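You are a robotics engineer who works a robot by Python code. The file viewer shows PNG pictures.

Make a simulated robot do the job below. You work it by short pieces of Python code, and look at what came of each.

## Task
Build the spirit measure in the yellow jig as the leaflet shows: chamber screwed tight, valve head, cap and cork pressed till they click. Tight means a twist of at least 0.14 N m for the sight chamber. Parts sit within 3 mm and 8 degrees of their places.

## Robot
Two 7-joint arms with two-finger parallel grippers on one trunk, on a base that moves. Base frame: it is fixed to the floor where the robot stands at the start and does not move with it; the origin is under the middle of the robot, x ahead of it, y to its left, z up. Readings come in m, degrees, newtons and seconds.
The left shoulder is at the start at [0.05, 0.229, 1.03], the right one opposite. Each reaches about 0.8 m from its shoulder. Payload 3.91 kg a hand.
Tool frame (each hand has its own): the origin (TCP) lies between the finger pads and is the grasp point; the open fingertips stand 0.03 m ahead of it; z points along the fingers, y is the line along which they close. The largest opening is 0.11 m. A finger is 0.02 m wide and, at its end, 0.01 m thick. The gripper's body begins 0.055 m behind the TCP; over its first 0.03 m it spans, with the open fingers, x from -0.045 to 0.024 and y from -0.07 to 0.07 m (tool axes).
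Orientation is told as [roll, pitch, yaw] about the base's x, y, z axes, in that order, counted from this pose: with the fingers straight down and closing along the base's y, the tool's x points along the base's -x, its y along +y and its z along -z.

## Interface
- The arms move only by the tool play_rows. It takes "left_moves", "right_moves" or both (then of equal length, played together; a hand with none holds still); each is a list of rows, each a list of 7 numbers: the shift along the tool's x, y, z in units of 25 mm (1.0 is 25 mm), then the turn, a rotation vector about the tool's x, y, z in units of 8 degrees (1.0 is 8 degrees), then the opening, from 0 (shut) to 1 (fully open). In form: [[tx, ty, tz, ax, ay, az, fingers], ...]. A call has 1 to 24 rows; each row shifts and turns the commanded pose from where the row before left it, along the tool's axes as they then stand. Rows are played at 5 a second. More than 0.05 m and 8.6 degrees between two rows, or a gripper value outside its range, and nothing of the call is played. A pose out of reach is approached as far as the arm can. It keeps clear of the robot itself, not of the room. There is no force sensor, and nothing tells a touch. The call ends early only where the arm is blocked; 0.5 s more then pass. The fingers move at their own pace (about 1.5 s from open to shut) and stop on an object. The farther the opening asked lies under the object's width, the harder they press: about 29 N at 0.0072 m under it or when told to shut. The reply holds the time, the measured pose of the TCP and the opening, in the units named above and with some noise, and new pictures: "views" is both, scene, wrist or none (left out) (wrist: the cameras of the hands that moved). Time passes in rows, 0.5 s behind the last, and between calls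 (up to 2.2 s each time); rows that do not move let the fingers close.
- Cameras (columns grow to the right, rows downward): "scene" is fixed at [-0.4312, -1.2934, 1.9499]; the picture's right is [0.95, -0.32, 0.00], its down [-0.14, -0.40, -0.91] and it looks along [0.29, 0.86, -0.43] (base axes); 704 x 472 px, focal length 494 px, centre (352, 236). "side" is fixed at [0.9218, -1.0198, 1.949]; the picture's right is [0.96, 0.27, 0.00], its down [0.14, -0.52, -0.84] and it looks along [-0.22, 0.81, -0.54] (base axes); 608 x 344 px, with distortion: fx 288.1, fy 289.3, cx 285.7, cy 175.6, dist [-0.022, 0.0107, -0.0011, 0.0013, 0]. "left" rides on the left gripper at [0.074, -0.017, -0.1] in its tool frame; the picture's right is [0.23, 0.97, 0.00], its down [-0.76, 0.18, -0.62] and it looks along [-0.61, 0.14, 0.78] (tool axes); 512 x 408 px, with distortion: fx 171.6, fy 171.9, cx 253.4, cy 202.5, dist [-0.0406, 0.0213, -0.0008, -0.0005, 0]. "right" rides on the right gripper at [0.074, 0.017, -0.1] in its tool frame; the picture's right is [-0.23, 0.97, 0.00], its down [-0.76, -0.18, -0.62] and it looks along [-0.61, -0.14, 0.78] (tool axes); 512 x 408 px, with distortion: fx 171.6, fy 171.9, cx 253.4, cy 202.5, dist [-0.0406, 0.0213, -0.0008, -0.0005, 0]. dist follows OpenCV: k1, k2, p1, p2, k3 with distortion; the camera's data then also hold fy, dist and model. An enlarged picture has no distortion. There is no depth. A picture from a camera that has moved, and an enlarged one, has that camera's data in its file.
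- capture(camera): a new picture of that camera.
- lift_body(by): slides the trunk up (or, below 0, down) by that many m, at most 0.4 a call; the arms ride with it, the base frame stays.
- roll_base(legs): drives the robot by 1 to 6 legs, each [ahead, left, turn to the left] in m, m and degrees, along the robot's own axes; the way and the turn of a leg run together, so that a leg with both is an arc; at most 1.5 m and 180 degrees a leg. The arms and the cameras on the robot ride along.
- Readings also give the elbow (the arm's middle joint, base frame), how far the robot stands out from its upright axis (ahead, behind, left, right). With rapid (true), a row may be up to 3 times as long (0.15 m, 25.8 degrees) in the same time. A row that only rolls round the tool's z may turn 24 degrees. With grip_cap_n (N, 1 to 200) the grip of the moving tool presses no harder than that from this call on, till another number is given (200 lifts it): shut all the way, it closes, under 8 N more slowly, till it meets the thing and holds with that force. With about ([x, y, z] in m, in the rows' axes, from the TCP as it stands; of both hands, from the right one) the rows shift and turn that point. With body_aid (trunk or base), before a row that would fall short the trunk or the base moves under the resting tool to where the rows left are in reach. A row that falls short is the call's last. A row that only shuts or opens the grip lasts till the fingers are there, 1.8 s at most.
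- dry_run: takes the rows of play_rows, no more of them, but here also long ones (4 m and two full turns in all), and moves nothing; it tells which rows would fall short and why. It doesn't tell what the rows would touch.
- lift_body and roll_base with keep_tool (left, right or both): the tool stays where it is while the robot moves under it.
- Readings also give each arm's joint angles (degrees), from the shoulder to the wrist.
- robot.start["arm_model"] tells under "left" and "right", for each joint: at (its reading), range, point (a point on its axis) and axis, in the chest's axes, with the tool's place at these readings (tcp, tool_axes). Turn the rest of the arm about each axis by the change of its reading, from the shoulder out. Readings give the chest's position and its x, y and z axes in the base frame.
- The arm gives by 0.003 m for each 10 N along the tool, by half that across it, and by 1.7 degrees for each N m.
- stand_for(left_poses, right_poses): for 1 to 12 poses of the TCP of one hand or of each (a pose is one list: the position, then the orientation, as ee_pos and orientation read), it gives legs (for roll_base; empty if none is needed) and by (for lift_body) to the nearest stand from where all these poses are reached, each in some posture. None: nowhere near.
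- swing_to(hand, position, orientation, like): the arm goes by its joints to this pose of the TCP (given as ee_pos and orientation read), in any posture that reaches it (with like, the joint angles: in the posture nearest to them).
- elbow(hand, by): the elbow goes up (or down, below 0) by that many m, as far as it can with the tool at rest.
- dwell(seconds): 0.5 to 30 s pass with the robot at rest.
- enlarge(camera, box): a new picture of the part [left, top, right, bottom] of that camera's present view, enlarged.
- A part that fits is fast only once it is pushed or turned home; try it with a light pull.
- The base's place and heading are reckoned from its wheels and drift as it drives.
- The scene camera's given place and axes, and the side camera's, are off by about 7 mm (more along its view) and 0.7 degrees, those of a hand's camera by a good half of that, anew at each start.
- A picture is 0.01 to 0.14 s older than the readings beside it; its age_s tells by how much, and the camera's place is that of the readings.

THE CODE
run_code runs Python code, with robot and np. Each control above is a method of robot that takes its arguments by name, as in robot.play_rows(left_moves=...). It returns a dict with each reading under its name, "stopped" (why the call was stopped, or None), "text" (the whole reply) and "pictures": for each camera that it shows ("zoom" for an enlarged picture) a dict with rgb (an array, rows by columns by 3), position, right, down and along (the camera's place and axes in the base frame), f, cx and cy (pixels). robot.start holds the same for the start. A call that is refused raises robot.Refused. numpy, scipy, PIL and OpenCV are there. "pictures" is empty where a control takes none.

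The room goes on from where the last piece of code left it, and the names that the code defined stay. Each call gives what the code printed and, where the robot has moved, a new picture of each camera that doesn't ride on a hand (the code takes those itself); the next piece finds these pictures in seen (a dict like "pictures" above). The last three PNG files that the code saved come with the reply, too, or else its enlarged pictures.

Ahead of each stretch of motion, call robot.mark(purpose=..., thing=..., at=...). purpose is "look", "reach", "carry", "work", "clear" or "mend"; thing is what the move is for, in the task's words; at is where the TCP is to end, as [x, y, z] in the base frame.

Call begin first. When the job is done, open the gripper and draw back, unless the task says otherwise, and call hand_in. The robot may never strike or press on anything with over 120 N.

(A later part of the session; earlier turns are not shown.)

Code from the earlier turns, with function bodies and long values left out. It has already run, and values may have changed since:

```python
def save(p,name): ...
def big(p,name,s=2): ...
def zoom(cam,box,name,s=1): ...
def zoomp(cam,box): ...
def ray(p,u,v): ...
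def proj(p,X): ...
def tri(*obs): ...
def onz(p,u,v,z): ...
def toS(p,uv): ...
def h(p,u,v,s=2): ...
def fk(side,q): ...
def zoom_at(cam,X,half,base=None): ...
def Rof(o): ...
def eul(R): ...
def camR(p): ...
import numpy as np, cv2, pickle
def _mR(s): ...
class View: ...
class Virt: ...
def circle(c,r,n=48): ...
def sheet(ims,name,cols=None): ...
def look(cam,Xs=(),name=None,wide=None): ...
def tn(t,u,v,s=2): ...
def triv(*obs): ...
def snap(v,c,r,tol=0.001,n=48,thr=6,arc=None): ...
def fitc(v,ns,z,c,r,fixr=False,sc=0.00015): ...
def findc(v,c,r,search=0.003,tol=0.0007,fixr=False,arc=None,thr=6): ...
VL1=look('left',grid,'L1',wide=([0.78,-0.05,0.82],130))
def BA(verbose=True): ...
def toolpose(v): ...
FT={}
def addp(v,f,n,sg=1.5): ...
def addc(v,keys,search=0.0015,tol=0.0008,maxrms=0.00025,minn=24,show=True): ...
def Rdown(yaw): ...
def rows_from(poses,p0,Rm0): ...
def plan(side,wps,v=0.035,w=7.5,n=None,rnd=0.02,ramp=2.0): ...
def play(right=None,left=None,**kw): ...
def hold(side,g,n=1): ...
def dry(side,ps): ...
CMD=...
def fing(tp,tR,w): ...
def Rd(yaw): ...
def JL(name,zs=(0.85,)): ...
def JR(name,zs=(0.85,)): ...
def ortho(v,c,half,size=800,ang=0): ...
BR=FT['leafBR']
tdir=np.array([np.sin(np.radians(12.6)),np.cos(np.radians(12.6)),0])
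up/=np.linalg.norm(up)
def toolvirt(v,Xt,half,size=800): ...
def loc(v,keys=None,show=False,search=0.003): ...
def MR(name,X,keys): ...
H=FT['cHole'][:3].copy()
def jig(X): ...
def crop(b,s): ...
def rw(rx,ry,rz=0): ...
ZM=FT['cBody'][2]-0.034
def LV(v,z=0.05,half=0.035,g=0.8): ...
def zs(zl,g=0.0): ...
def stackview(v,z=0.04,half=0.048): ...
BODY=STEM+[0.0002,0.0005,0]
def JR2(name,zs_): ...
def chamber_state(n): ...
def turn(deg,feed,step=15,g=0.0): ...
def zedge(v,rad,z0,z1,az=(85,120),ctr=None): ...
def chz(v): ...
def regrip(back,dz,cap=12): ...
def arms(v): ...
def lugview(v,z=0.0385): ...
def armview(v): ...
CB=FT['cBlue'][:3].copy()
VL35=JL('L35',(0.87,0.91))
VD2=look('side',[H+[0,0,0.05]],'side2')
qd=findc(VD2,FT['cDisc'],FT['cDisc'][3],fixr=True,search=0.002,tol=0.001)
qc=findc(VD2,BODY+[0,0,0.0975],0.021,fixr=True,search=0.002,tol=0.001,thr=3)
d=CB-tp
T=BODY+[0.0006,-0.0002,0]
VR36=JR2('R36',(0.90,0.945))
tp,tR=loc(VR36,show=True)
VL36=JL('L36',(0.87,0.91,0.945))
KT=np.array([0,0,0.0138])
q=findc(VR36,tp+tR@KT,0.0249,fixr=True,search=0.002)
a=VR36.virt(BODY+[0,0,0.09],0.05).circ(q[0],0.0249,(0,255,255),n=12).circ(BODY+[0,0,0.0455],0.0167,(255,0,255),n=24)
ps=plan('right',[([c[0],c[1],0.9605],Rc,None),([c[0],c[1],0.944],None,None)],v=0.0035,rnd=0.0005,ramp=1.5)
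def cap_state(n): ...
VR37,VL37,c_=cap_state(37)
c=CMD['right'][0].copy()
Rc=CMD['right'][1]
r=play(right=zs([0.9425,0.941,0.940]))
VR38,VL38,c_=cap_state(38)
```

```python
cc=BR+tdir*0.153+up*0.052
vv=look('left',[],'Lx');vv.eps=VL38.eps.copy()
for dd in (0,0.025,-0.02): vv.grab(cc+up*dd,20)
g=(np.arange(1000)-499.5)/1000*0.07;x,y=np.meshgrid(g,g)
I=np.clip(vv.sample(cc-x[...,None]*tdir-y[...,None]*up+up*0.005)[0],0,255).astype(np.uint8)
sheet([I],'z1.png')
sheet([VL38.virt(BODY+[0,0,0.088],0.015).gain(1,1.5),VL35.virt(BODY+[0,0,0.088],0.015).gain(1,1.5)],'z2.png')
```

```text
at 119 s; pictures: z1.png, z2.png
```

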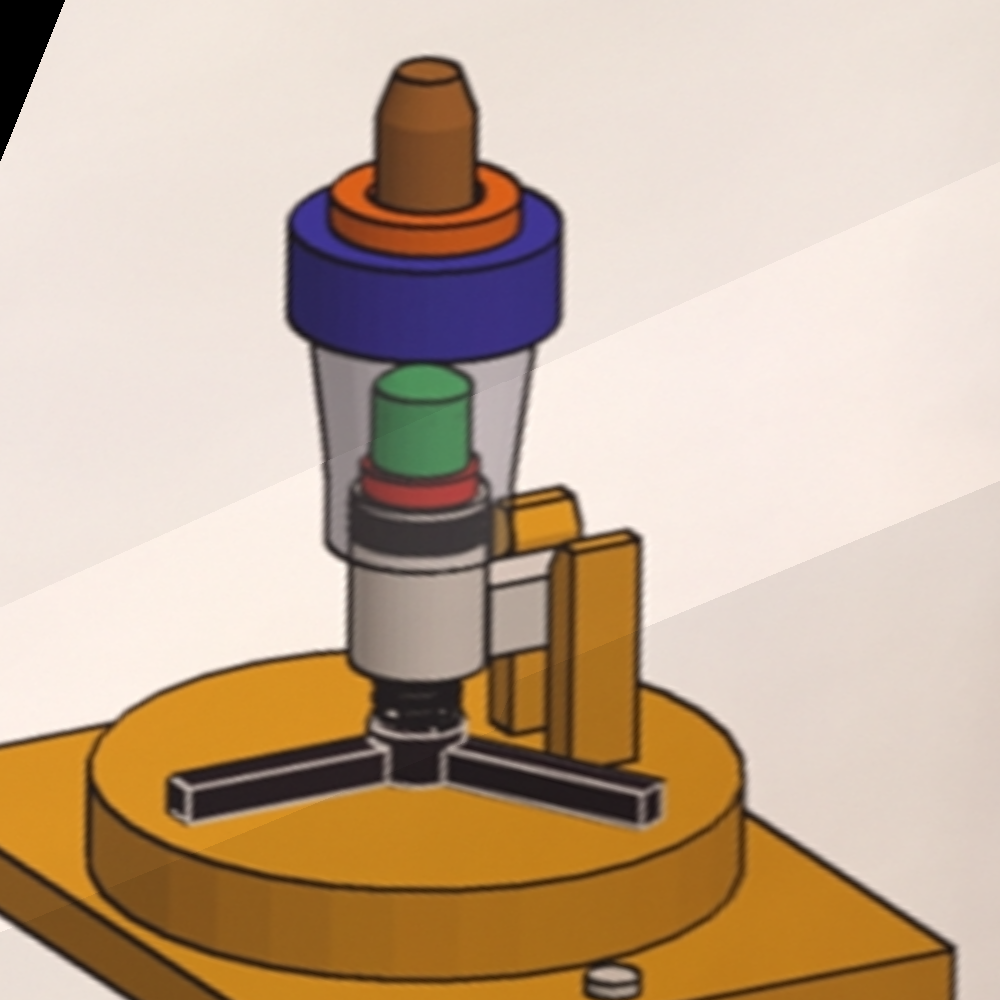

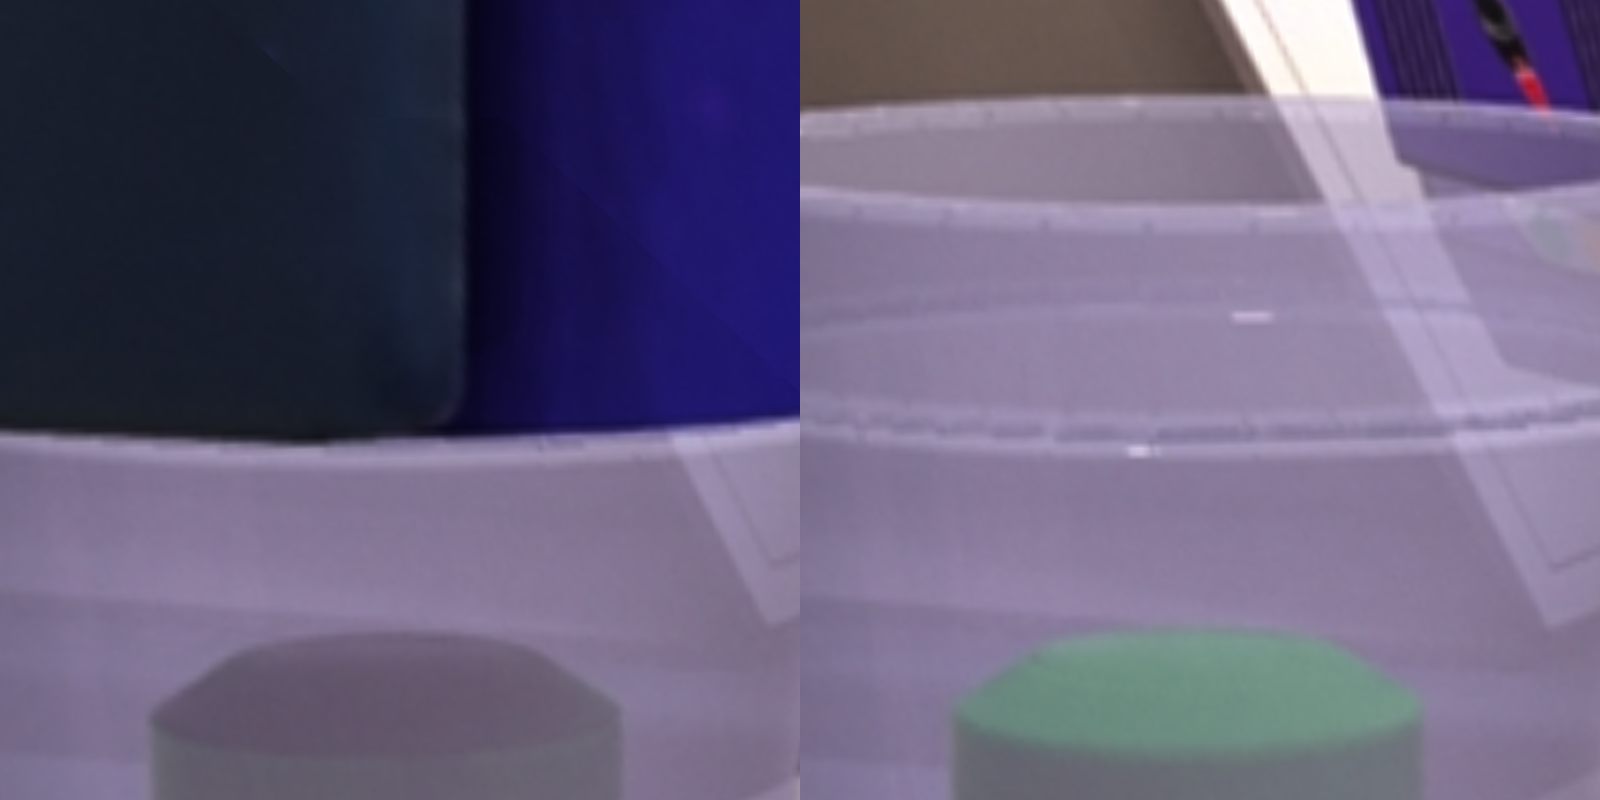

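```python
r=play(right=zs([0.9435,0.948,0.9515,0.9538]))
VR39,VL39,c2=cap_state(39)
sheet([c_,c2],'z1.png')
ck=FT['cCork'];print(ck)
VL39.grab(ck[:3]-[0,0,0.02],20)
sheet([v.virt(ck[:3]-[0,0,0.02],0.03).circ(ck,ck[3],n=12).circ([ck[0],ck[1],ZM],0.012,(255,0,255),n=12).circ(ck[:3]-[0,0,0.03],0.009,(0,255,255),n=12) for v in (VL39,VL1)],'z2.png')
```

```text
right t 120.4 cmd [824.5  95.1 953.8] [ 1.00e-01 -3.00e-01  1.77e+02] err [0.2 0.5 1.4] [ 0.16 -0.08 -0.1 ] w 0.0491 q [98.4, -3.2, -107.0, 78.2, -77.7, 74.9, 69.5]
R39 3 tool [824.13  95.51 955.12] [-4.0000e-02 -1.2000e-01  1.7683e+02] minus cmd [-0.4   0.43  1.32] cost 13.5
L39 2 tool [844.08 281.26 904.32] [-69.7    0.29   2.13] minus cmd [-0.15  0.1   0.22] cost 9.2
cap foot [(np.float64(94.1), 16.2), (np.float64(93.15), 2.3), (np.float64(84.7), 2.2), (np.float64(90.4), 1.2)] cap top [(np.float64(112.0), 6.4), (np.float64(114.6), 3.7), (np.float64(112.55), 2.4)] chamber foot [(np.float64(48.85), 9.5)]
[ 0.72608846 -0.13919325  0.85514918  0.00616327]
at 120 s; pictures: scene, side, z1.png, z2.png
```

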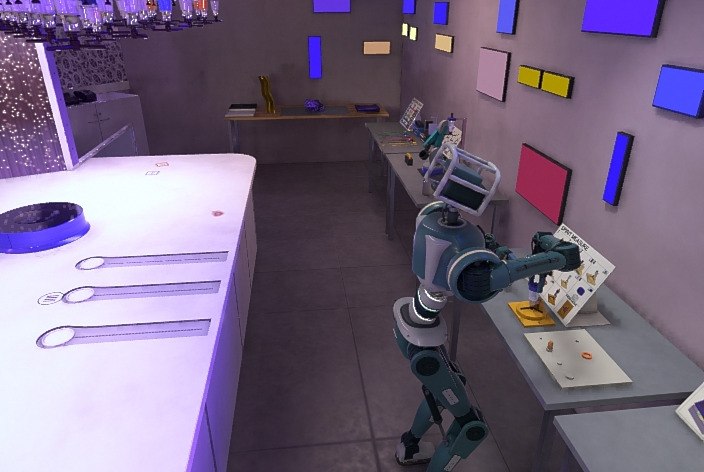

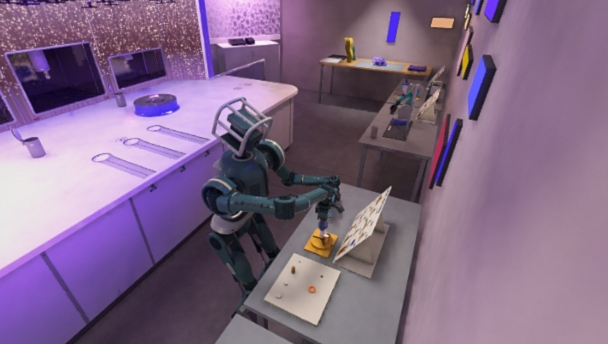

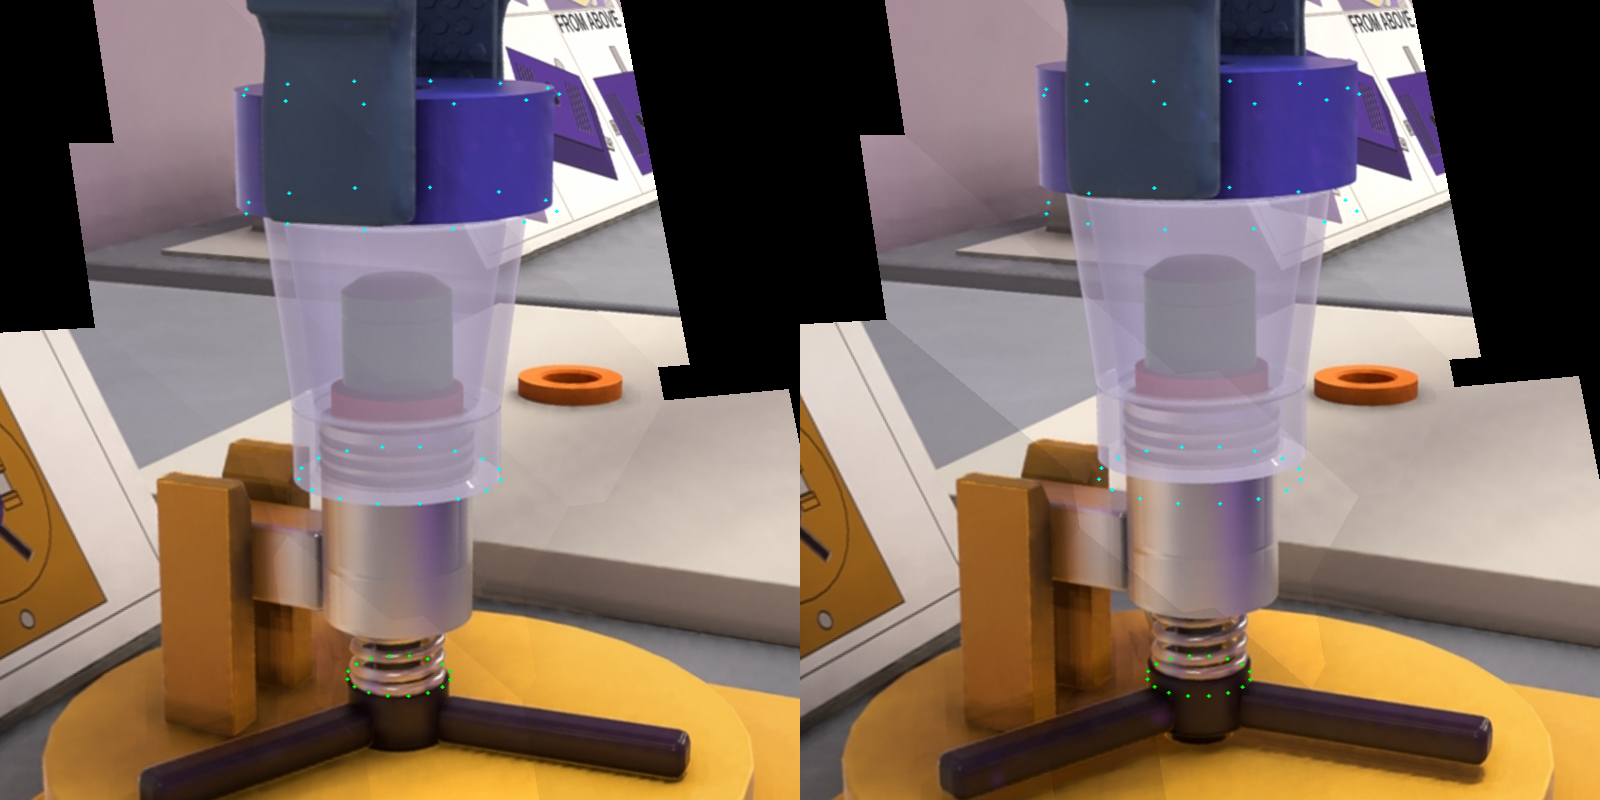

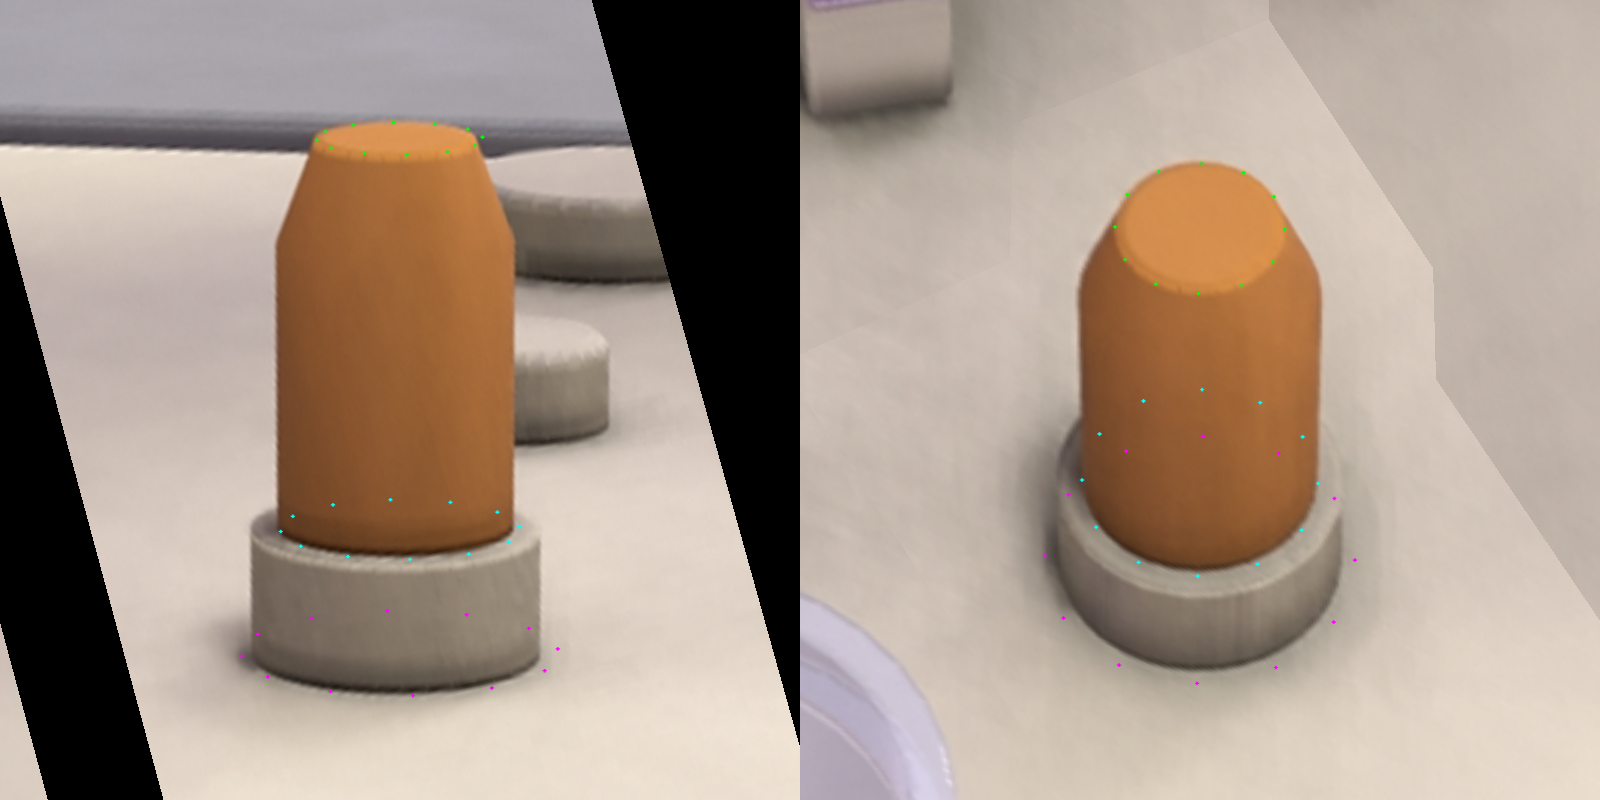

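```python
robot.mark(purpose='clear',thing='cap',at=[0.8246,0.094,0.98])
c=CMD['right'][0]+[0.0001,-0.0007,0];Rc=CMD['right'][1]
r=play(right=zs([0.952,0.9500])+zs([0.9500],0.062))
CK=FT['cCork'][:3].copy()
CP=np.r_[CK[:2]+[0.0013,-0.0014],0.858]
robot.mark(purpose='reach',thing='cork',at=list(CP))
FIX=rw(0,0.1)
ps=plan('right',[([c[0],c[1],0.993],None,None),([c[0]-0.025,c[1]-0.06,0.985],None,0.055),([CP[0]+0.004,CP[1]+0.01,0.925],Rd(-183),0.032),([CP[0],CP[1],0.90],None,None),(CP,None,None)],v=0.034,w=7.8,rnd=0.012,ramp=2.5)
r=play(right=ps)
VR40=MR('R40',CK,['cOr','peg1']);VR40.grab(CK-[0,0,0.03]);VR40.grab(FT['cScrew'][:3])
tp,tR=loc(VR40,['cCork','cOr','cScrew'],show=True)
VL40=JL('L40',(0.87,0.91,0.94));loc(VL40)
print('cork in tool',(tR.T@(CK-tp)*1000).round(2))
a=VR40.virt(CK-[0,0,0.015],0.035).circ(CK,0.0062,(255,0,255),n=12).dots(fing(tp,tR,0.0332),(255,0,0))
c_=VL40.virt(BODY+[0,0,0.058],0.065).circ(BODY+[0,0,0.0904],0.0249,(0,255,255),n=12).circ(BODY+[0,0,0.1084],0.0249,(0,255,255),n=12).circ(BODY+[0,0,0.0455],0.0167,(0,255,255),n=16).circ(H+[0,0,0.010],0.0088,n=16)
sheet([a,c_],'z1.png')
```

```text
right t 121.4 cmd [824.6  94.4 950. ] [ 1.00e-01 -3.00e-01  1.77e+02] err [-0.3 -0.3  2.7] [ 0.16 -0.08 -0.1 ] w 0.062 q [98.1, -3.2, -107.3, 78.3, -77.9, 74.6, 69.6]
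right t 124.5 cmd [ 727.4 -140.6  858. ] [ 0.00e+00 -1.00e-01  1.77e+02] err [-1.   0.1  1.2] [ 0.19 -0.21 -0.1 ] w 0.0318 q [96.3, 38.8, -123.4, 113.9, -97.9, 61.1, 66.8]
R40 cCork [-0.49  0.06] 39 0.22 True
R40 cScrew [-0.56 -0.  ] 44 0.09 True
R40 2 tool [ 726.35 -138.47  859.61] [0.0000e+00 1.3000e-01 1.7692e+02] minus cmd [-1.04  2.12  1.61] cost 12.3
L40 2 tool [843.86 281.3  904.3 ] [-69.69   0.27   2.14] minus cmd [-0.38  0.14  0.2 ] cost 11.9
cork in tool [-0.24  0.74  4.46]
at 125 s; pictures: scene, side, z1.png
```

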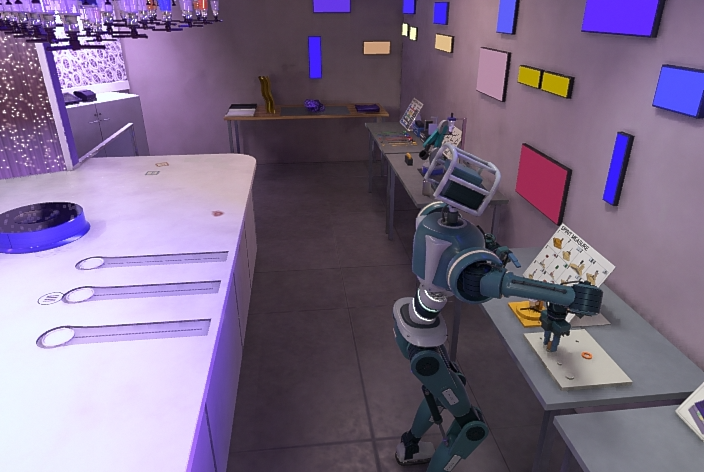

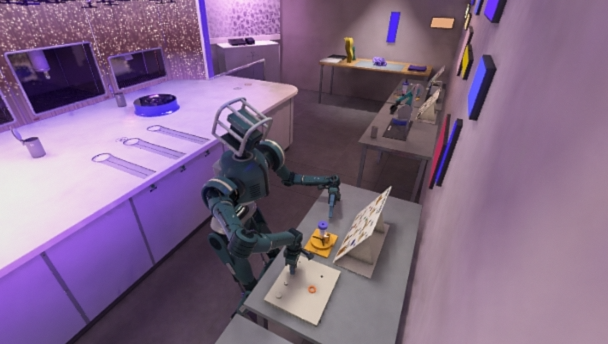

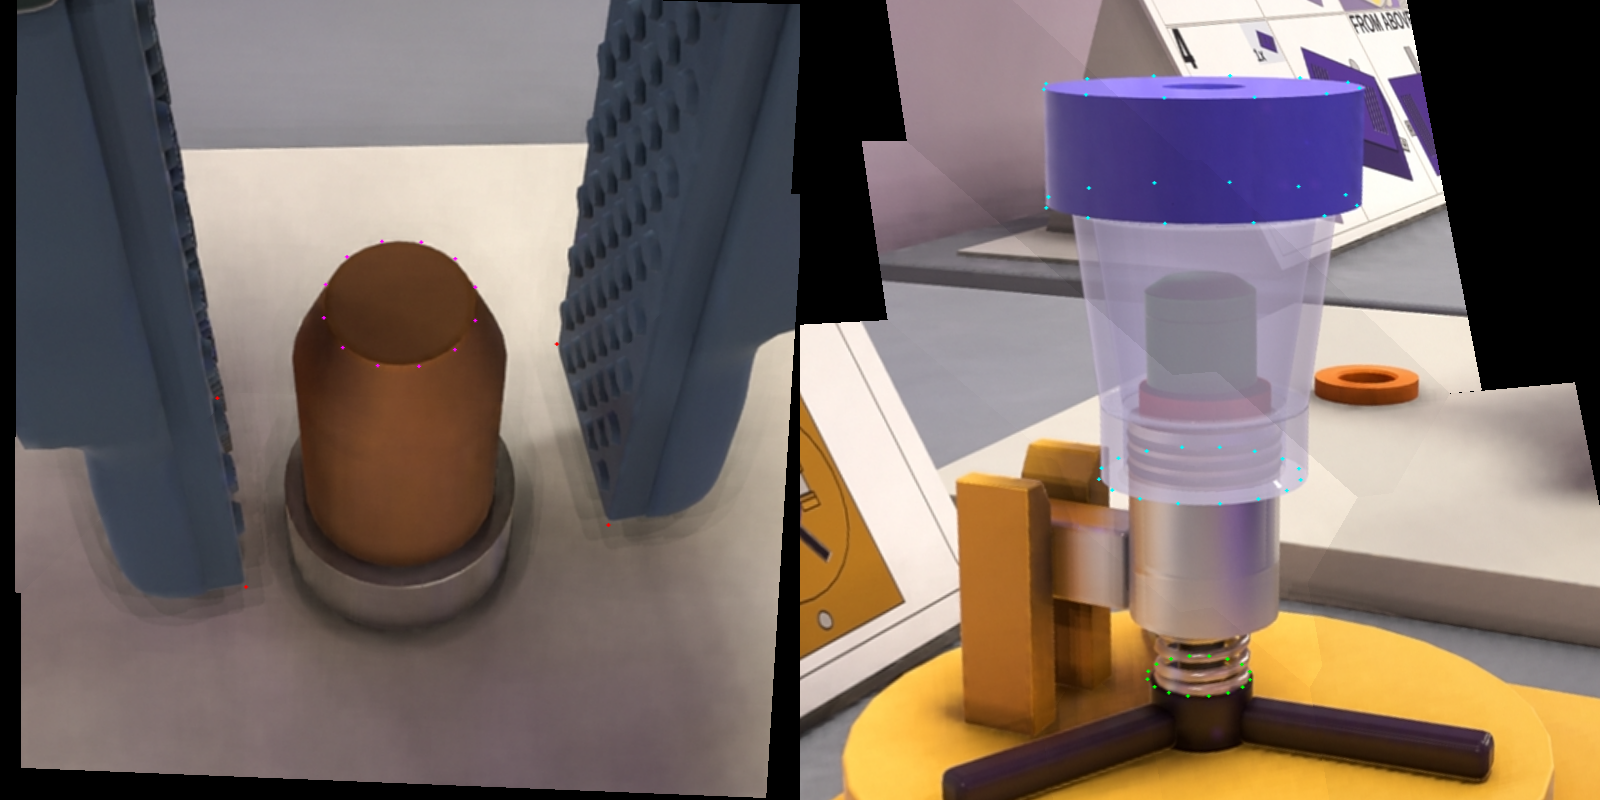

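```python
d=CK-tp
c=CMD['right'][0]+[d[0],d[1],0];Rc=CMD['right'][1]
r=play(right=[(c,Rc,0.026),(c,Rc,0.0)],grip_cap_n=30)
assert 0.014<r['right_width']<0.02
T=BODY+[-0.0001,-0.0003,0]
robot.mark(purpose='carry',thing='cork',at=[T[0],T[1],0.973])
FIX=rw(-0.05,0.25)
ps=plan('right',[([c[0],c[1],0.915],None,None),([c[0]+0.03,c[1]+0.07,0.985],None,None),([T[0]-0.03,T[1]-0.07,1.003],None,None),([T[0],T[1]-0.001,1.003],Rd(-183),None),([T[0],T[1],0.9855],None,None)],v=0.033,rnd=0.012,ramp=3.5)
r=play(right=ps)
VR41=JR2('R41',(0.94,0.97));VR41.grab([H[0]+0.015,H[1],0.938]);VR41.grab([H[0]-0.015,H[1],0.938]);tp,tR=loc(VR41,show=True)
VL41=JL('L41',(0.87,0.91,0.945));loc(VL41)
QT=np.array([0,0,0.00446])
q=findc(VR41,tp+tR@QT,0.0062,fixr=True,search=0.002,thr=2);print('cork',(q[0]-BODY)*1000,tR.T@(q[0]-tp)*1000,q[3])
qc=findc(VR41,BODY+[0,0,0.1084],0.0249,fixr=True,search=0.002,arc=(-75,50));print('cap',(qc[0]-BODY)*1000,qc[3])
a=VR41.virt(BODY+[0,0,0.12],0.04).gain(1,0.8).circ(q[0],0.0062,(0,255,255),n=12).circ(qc[0],0.0249,(255,0,255),n=24).circ(qc[0],0.0057,(255,0,255),n=12).circ(q[0]-[0,0,0.03],0.009,(0,255,255),n=12)
c_=VL41.virt(BODY+[0,0,0.112],0.028).gain(1,0.8).circ(q[0]-[0,0,0.03],0.009,(0,255,255),n=12).circ(qc[0],0.0249,(255,0,255),n=12)
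sheet([a,c_],'z1.png')
```

```text
right t 125.5 cmd [ 727.1 -141.3  858. ] [ 0.00e+00 -1.00e-01  1.77e+02] err [-1.   0.9  0. ] [ 0.19 -0.21 -0.1 ] w 0.0163 q [96.3, 38.9, -123.4, 114.0, -98.0, 61.1, 66.7]
right t 129.0 cmd [824.1  94.  985.5] [ 1.00e-01 -2.00e-01  1.77e+02] err [0.1 0.5 2.5] [-0.04 -0.05  0.  ] w 0.0163 q [102.6, -2.9, -106.1, 78.8, -73.8, 76.7, 68.9]
R41 cScrew [ 0.6  -0.25] 44 0.07 True
R41 cScrew2 [ 0.66 -0.39] 42 0.04 True
R41 cDisc [ 0.75 -0.43] 31 0.13 True
R41 3 tool [823.22  95.09 987.25] [ 1.3000e-01 -7.0000e-02  1.7693e+02] minus cmd [-0.9   1.06  1.75] cost 8.1
L41 2 tool [843.87 281.35 904.13] [-69.7    0.27   2.14] minus cmd [-0.36  0.19  0.02] cost 10.5
cork [ -1.17901537   0.81828412 153.19782608] [-0.17485411 -0.05585458  4.46008456] 0.00024320614737870225
cap [ -1.15248537   0.75158313 108.4       ] 3.1070279492532436e-05
at 129 s; pictures: scene, side, z1.png
```

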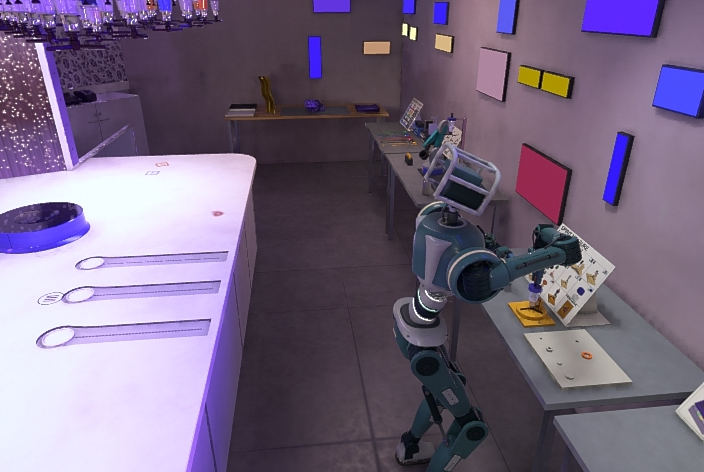

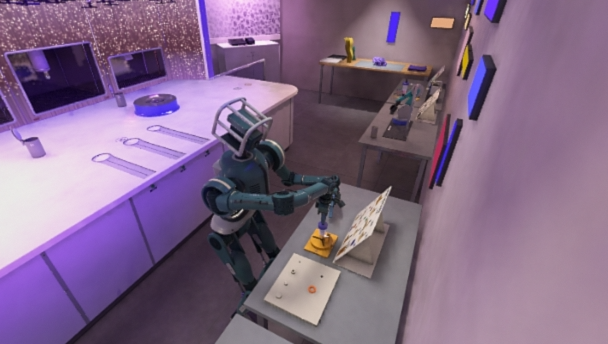

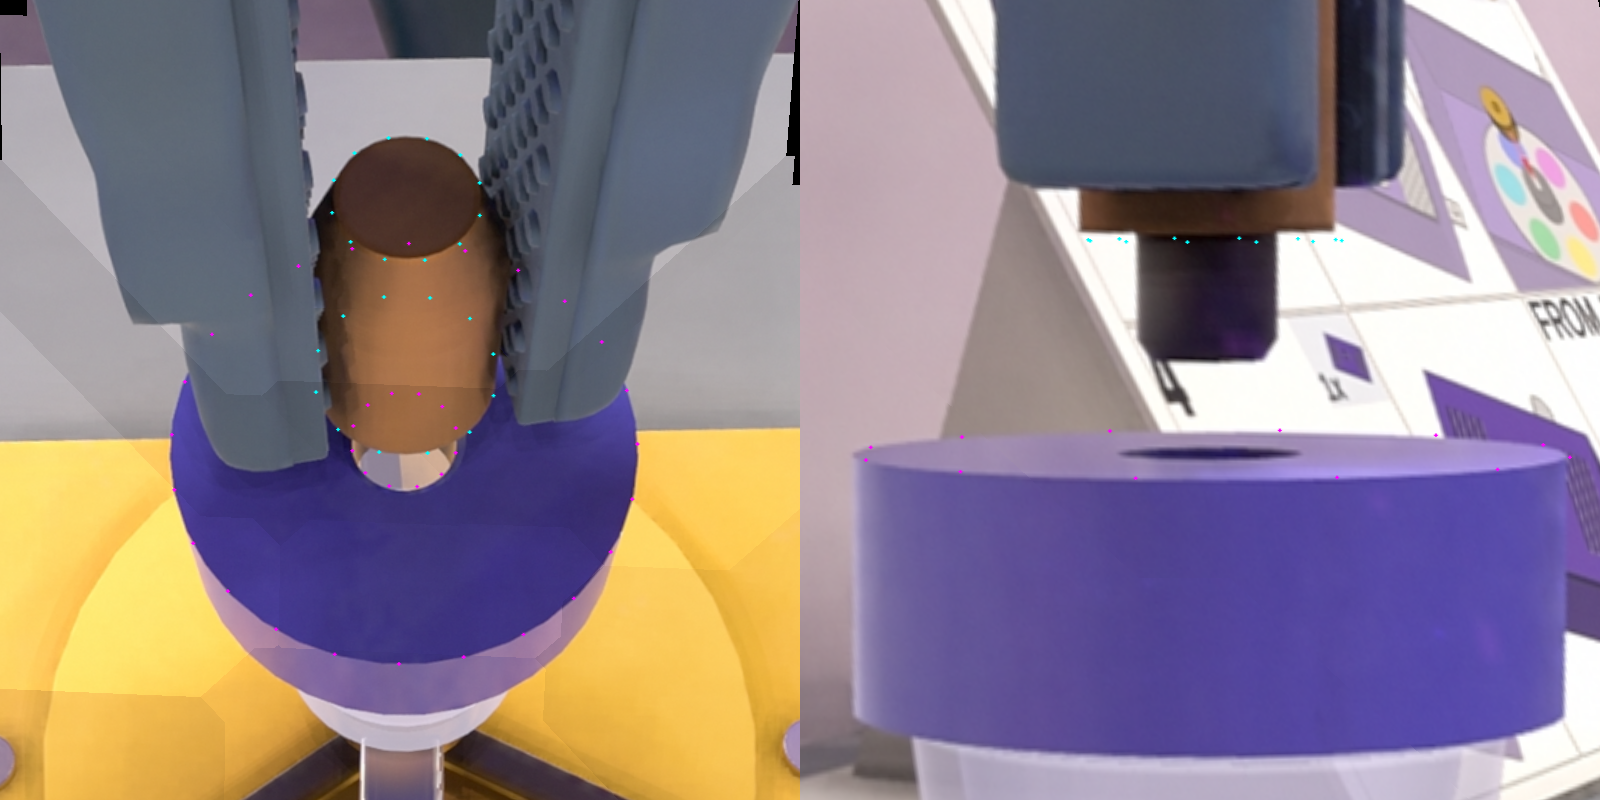

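```python
c=CMD['right'][0]+[-0.0002,0,0];Rc=CMD['right'][1]
robot.mark(purpose='work',thing='cork (press till it clicks)',at=[c[0],c[1],0.972])
ps=plan('right',[([c[0],c[1],0.9625],None,None)],v=0.0035,rnd=0.0005,ramp=1.5)
r=play(right=ps)
def cork_state(n):
    vr=JR2('R%d'%n,(0.94,0.965));tp,tR=loc(vr)
    vl=JL('L%d'%n,(0.87,0.91,0.945));loc(vl)
    print('cap foot',zedge(vl,0.0249,0.084,0.102,az=(90,120))[:1],'chamber foot',zedge(vl,0.0167,0.042,0.056)[:1])
    c=vl.virt(BODY+[0,0,0.062],0.07).circ(BODY+[0,0,0.0904],0.0249,(0,255,255),n=12).circ(BODY+[0,0,0.0455],0.0167,(0,255,255),n=16).circ(H+[0,0,0.010],0.0088,n=16)
    return vr,vl,vl.virt(BODY+[0,0,0.112],0.028).gain(1,0.8),c
VR42,VL42,a,c_=cork_state(42);sheet([a,c_],'z1.png')
```

```text
right t 131.0 cmd [823.9  94.  962.5] [ 1.00e-01 -2.00e-01  1.77e+02] err [0.8 0.6 8. ] [ 0.06 -0.15 -0.  ] w 0.0163 q [101.0, -3.3, -107.2, 78.3, -75.0, 75.3, 69.0]
R42 3 tool [823.62  95.43 971.95] [9.0000e-02 3.0000e-02 1.7685e+02] minus cmd [-0.31  1.4   9.45] cost 10.2
L42 2 tool [843.18 281.07 904.55] [-69.69   0.17   2.1 ] minus cmd [-1.05 -0.09  0.44] cost 11.5
cap foot [(np.float64(90.2), 16.5)] chamber foot [(np.float64(45.25), 9.3)]
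at 131 s; pictures: scene, side, z1.png
```

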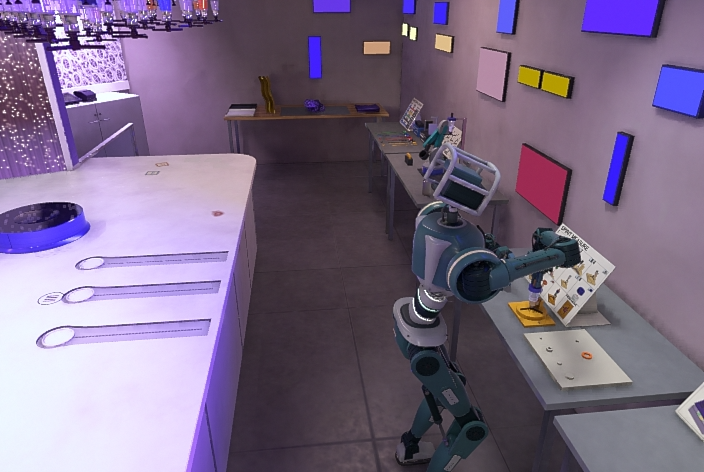

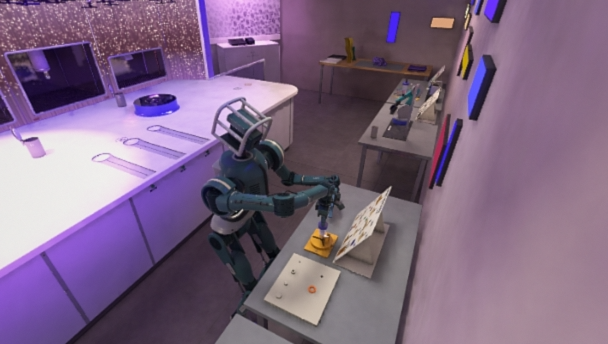

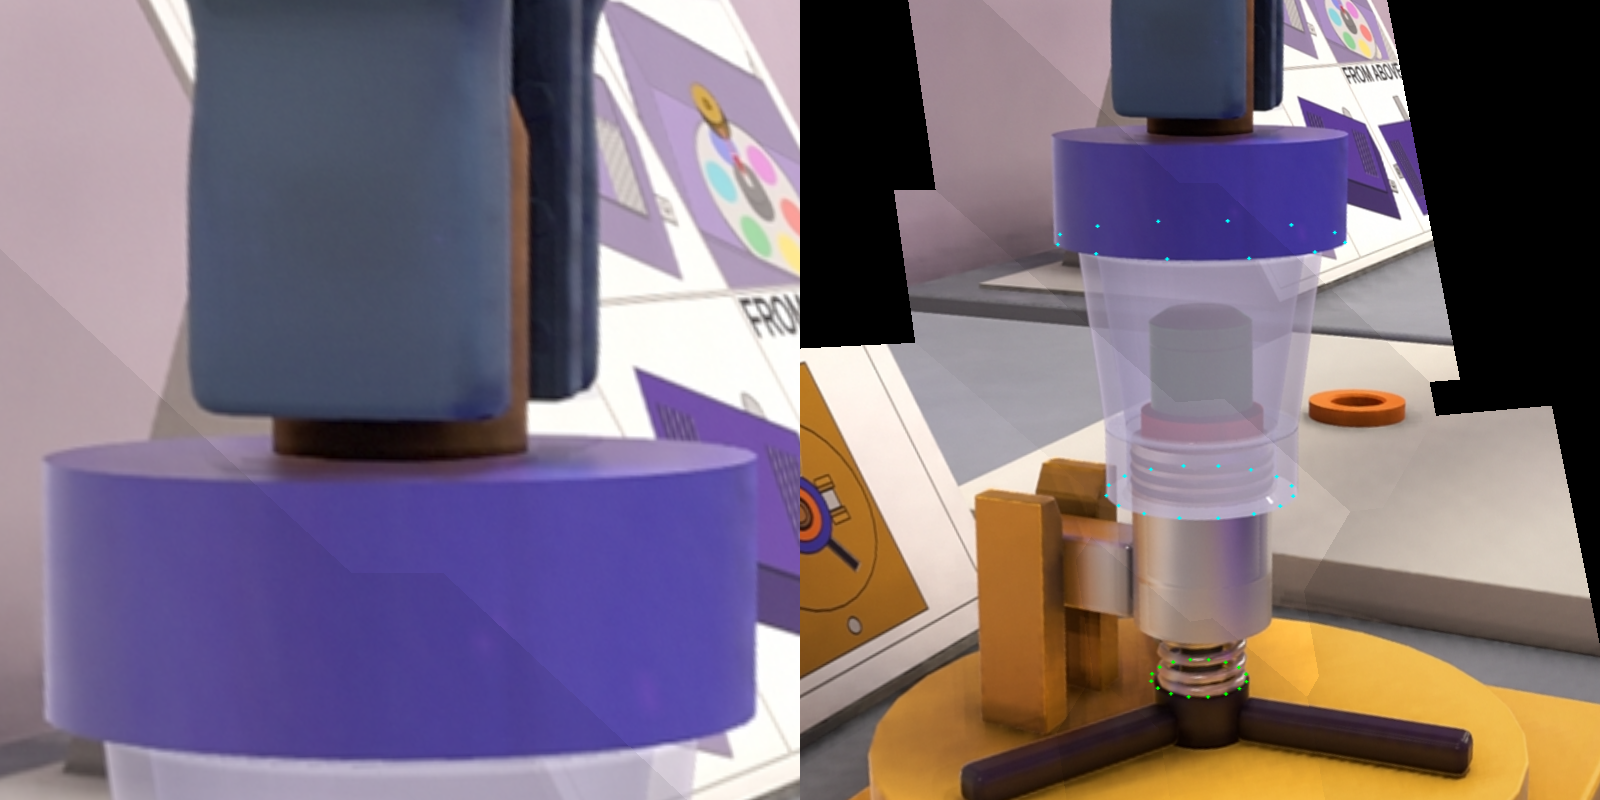

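```python
c=CMD['right'][0].copy()
r=play(right=zs([0.966,0.9695,0.972,0.9738]))
VR43,VL43,a,c_=cork_state(43);sheet([a,c_],'z1.png')
```

```text
right t 132.1 cmd [823.9  94.  973.8] [ 1.00e-01 -2.00e-01  1.77e+02] err [-0.   2.7  0.8] [-0.04 -0.05  0.  ] w 0.0163 q [101.4, -3.2, -106.9, 78.5, -74.7, 75.7, 69.0]
R43 3 tool [823.69  95.14 974.58] [ 3.0000e-02 -1.3000e-01  1.7688e+02] minus cmd [-0.24  1.12  0.78] cost 11.7
L43 2 tool [844.07 281.04 904.24] [-69.7    0.26   2.1 ] minus cmd [-0.16 -0.12  0.13] cost 13.3
cap foot [(np.float64(92.85), 18.5)] chamber foot [(np.float64(47.85), 8.1)]
at 132 s; pictures: scene, side, z1.png
```

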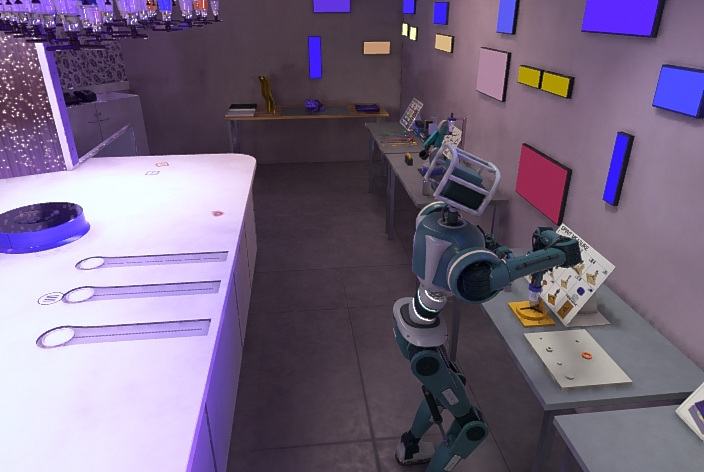

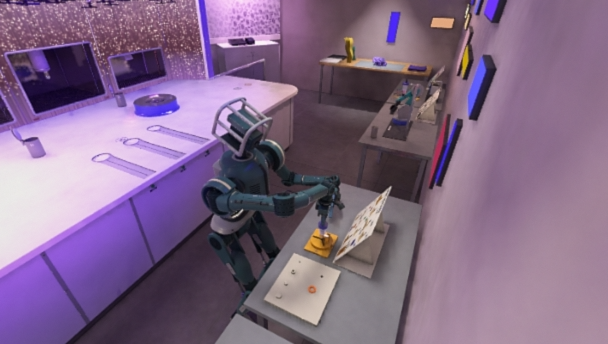

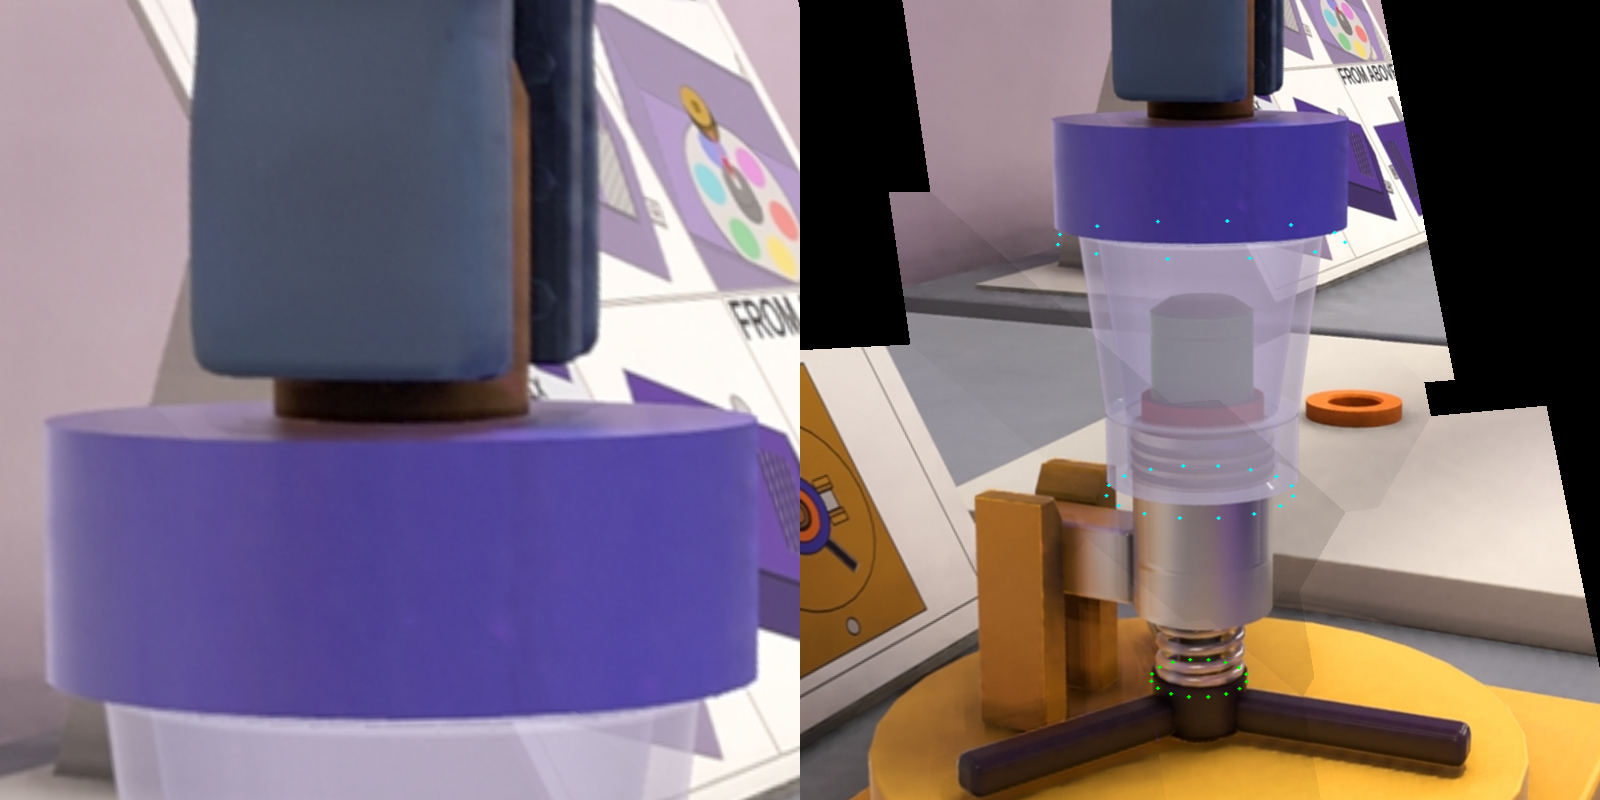

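```python
robot.mark(purpose='clear',thing='cork',at=[0.8246,0.094,1.01])
c=CMD['right'][0]+[0.0004,-0.0005,0];Rc=CMD['right'][1]
r=play(right=zs([0.972,0.9703])+zs([0.9703],0.032))
OR=FT['cOr'][:3].copy()
CP=np.r_[OR[:2]+[0.0014,-0.0017],0.8468]
robot.mark(purpose='reach',thing='orange ring',at=[CP[0],CP[1],0.846])
FIX=rw(0,0.1)
ps=plan('right',[([c[0],c[1],1.022],None,None),([c[0],c[1]-0.06,1.012],None,None),([CP[0],CP[1]+0.015,0.915],Rd(-183),0.05),([CP[0],CP[1],0.885],None,None),(CP,None,None)],v=0.035,w=7.8,rnd=0.012,ramp=2.5)
r=play(right=ps)
VR44=MR('R44',OR,['peg1']);VR44.grab(FT['cScrew'][:3])
tp,tR=loc(VR44,['cOr','cScrew'],show=True)
VL44=JL('L44',(0.87,0.91,0.95));loc(VL44)
print('ring in tool',(tR.T@(OR-tp)*1000).round(2))
q=findc(VR44,OR,0.0174,search=0.001);print(q[1],FT['cOr'][3])
a=VR44.virt(OR,0.04).circ(OR,0.0174,(255,0,255),n=12).dots(fing(tp,tR,0.0512),(255,0,0))
c_=VL44.virt(BODY+[0,0,0.066],0.078).circ(BODY+[0,0,0.0904],0.0249,(0,255,255),n=12).circ(BODY+[0,0,0.1379],0.0062,(0,255,255),n=12).circ(BODY+[0,0,0.0455],0.0167,(0,255,255),n=16).circ(H+[0,0,0.010],0.0088,n=16)
sheet([a,c_],'z1.png')
```

```text
right t 133.0 cmd [824.3  93.5 970.3] [ 1.00e-01 -2.00e-01  1.77e+02] err [2.  0.8 2. ] [-0.04 -0.05  0.  ] w 0.0316 q [101.0, -3.2, -107.1, 78.2, -75.0, 75.4, 68.9]
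right t 136.4 cmd [ 831.9 -212.7  846.8] [ 0.00e+00 -1.00e-01  1.77e+02] err [1.8 1.6 1.2] [-0.09  0.1   0.  ] w 0.0499 q [91.1, 35.9, -118.0, 85.4, -86.6, 63.1, 39.4]
R44 cOr [1.1  0.02] 48 0.15 True
R44 cScrew [ 1.34 -1.84] 44 0.04 True
R44 2 tool [ 830.58 -211.08  847.57] [1.1000e-01 0.0000e+00 1.7688e+02] minus cmd [-1.36  1.64  0.77] cost 1.6
L44 2 tool [844.02 281.14 904.15] [-69.67   0.26   2.12] minus cmd [-0.21 -0.02  0.04] cost 13.9
ring in tool [-0.05 -0.11 26.06]
0.017455258876314265 0.017450855356950706
at 136 s; pictures: scene, side, z1.png
```

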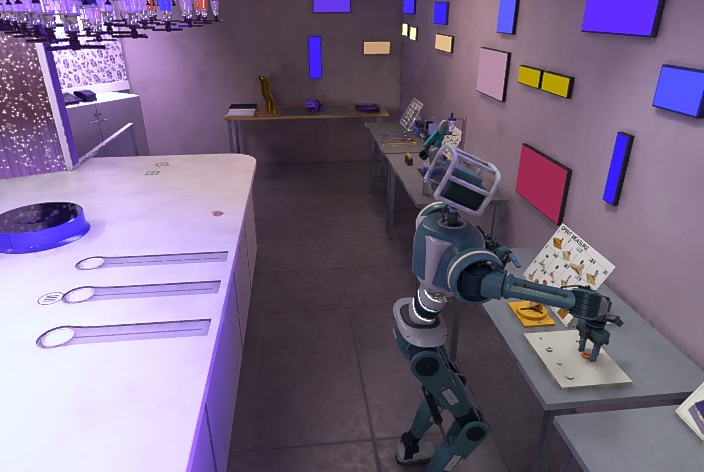

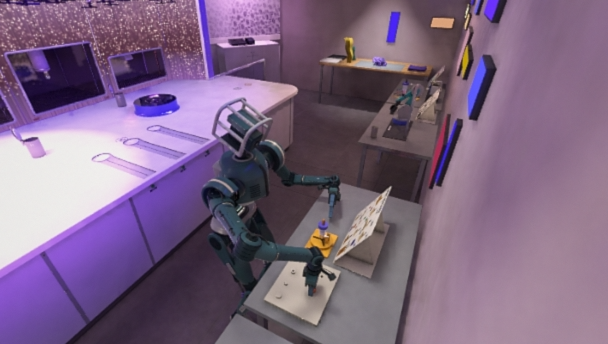

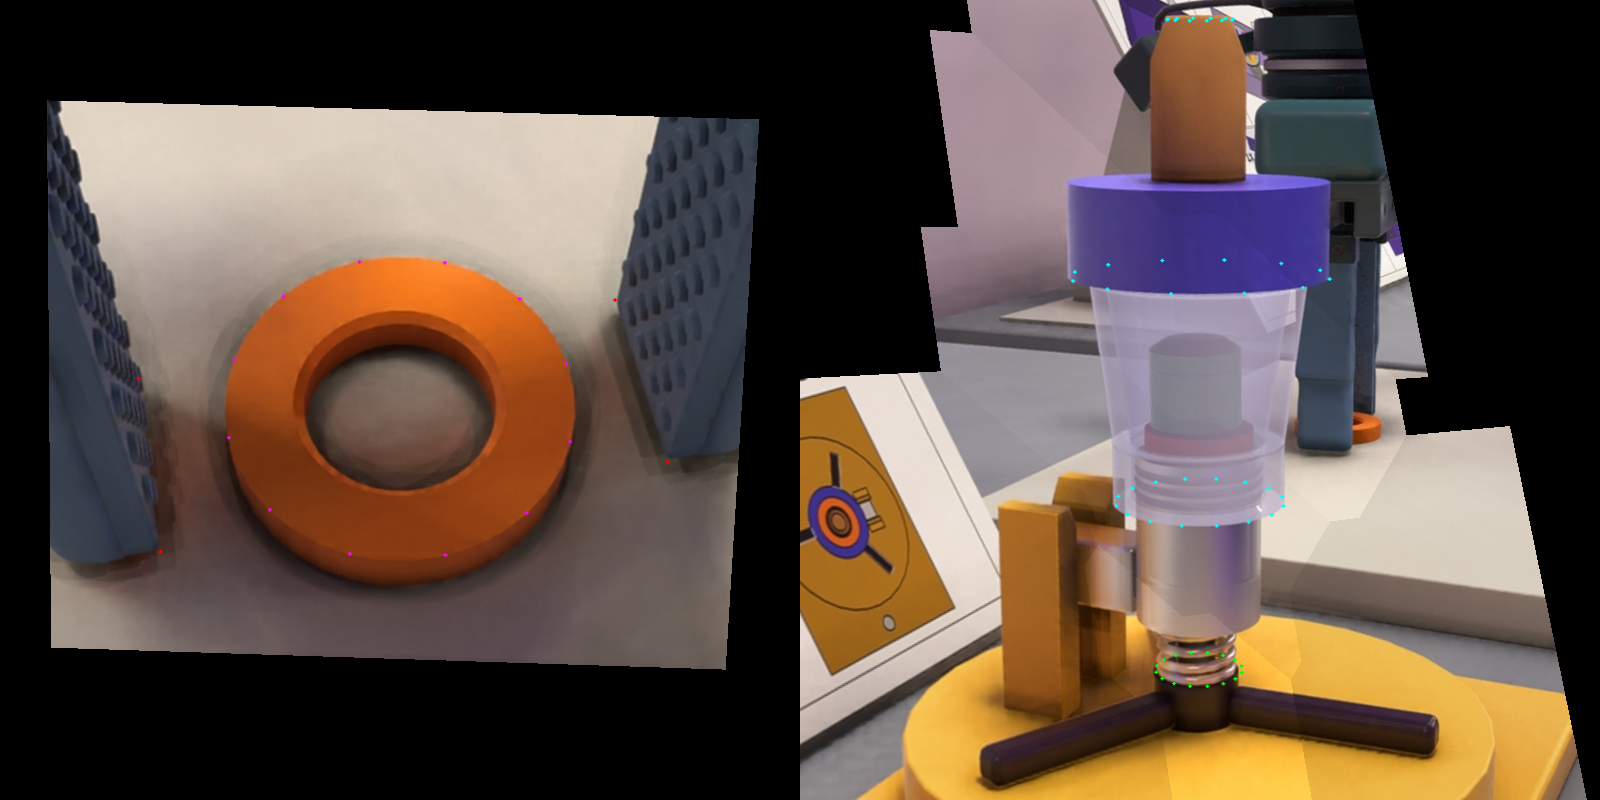

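```python
c=CMD['right'][0]+[0,0,-0.0013];Rc=CMD['right'][1]
r=play(right=[(c,Rc,0.043),(c,Rc,0.0)],grip_cap_n=12)
assert 0.031<r['right_width']<0.037
T=BODY+[0.0009,-0.0004,0]
robot.mark(purpose='carry',thing='orange ring',at=[T[0],T[1],0.969])
FIX=rw(-0.05,0.25)
ps=plan('right',[([c[0],c[1],0.90],None,None),([c[0],c[1]+0.10,0.99],None,None),([T[0],T[1]-0.08,1.018],None,None),([T[0],T[1]-0.001,1.018],Rd(-183),None),([T[0],T[1],1.0015],None,None)],v=0.034,rnd=0.012,ramp=3.5)
r=play(right=ps)
VR45=JR2('R45',(0.94,0.975));VR45.grab([H[0]+0.015,H[1],0.938]);tp,tR=loc(VR45,show=True)
VL45=JL('L45',(0.87,0.93,0.97));loc(VL45)
OT=np.array([0,0,0.0248])
q=findc(VR45,tp+tR@OT,0.01745,fixr=True,search=0.002);print('ring',(q[0]-BODY)*1000,tR.T@(q[0]-tp)*1000,q[3])
qc=findc(VR45,BODY+[0,0,0.1084],0.0249,fixr=True,search=0.002,arc=(-75,50));print('cap',(qc[0]-BODY)*1000,qc[3])
a=VR45.virt(BODY+[0,0,0.135],0.035).gain(1,0.8).circ(q[0],0.01745,(0,255,255),n=12).circ(qc[0],0.0249,(255,0,255),n=24).circ(qc[0]+[0,0,0.03],0.0062,(255,0,255),n=12)
c_=VL45.virt(BODY+[0,0,0.132],0.028).gain(1,0.8).circ(q[0],0.01745,(0,255,255),n=12).circ(qc[0]+[0,0,0.03],0.0062,(255,0,255),n=12)
sheet([a,c_],'z1.png')
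```

```text
right t 137.6 cmd [ 831.9 -212.7  845.5] [ 0.00e+00 -1.00e-01  1.77e+02] err [0.3 1.1 0.6] [-0.09  0.01  0.1 ] w 0.0339 q [91.0, 35.9, -118.0, 85.3, -86.7, 62.9, 39.4]
right t 141.1 cmd [ 825.1   93.9 1001.5] [ 1.00e-01 -2.00e-01  1.77e+02] err [0.7 1.5 3.2] [ 0.15 -0.16 -0.1 ] w 0.0339 q [104.1, -2.7, -104.9, 78.3, -72.5, 78.1, 68.4]
R45 cScrew [0.47 1.27] 44 0.06 True
R45 cScrew2 [0.4  0.51] 44 0.04 True
R45 cDisc [0.82 1.  ] 37 0.39 True
R45 3 tool [ 824.58   95.68 1003.26] [-1.0000e-02 -1.0000e-02  1.7682e+02] minus cmd [-0.55  1.76  1.76] cost 9.4
L45 2 tool [844.05 281.08 904.13] [-69.67   0.28   2.09] minus cmd [-0.18 -0.07  0.03] cost 16.1
ring [  0.36593403   1.34572    148.86720245] [1.90615245e-02 1.17280078e-02 2.47999939e+01] 8.032469147486514e-05
cap [-7.51400961e-02  5.65703076e-01  1.08400000e+02] 3.374323889354864e-05
at 141 s; pictures: scene, side, z1.png
```

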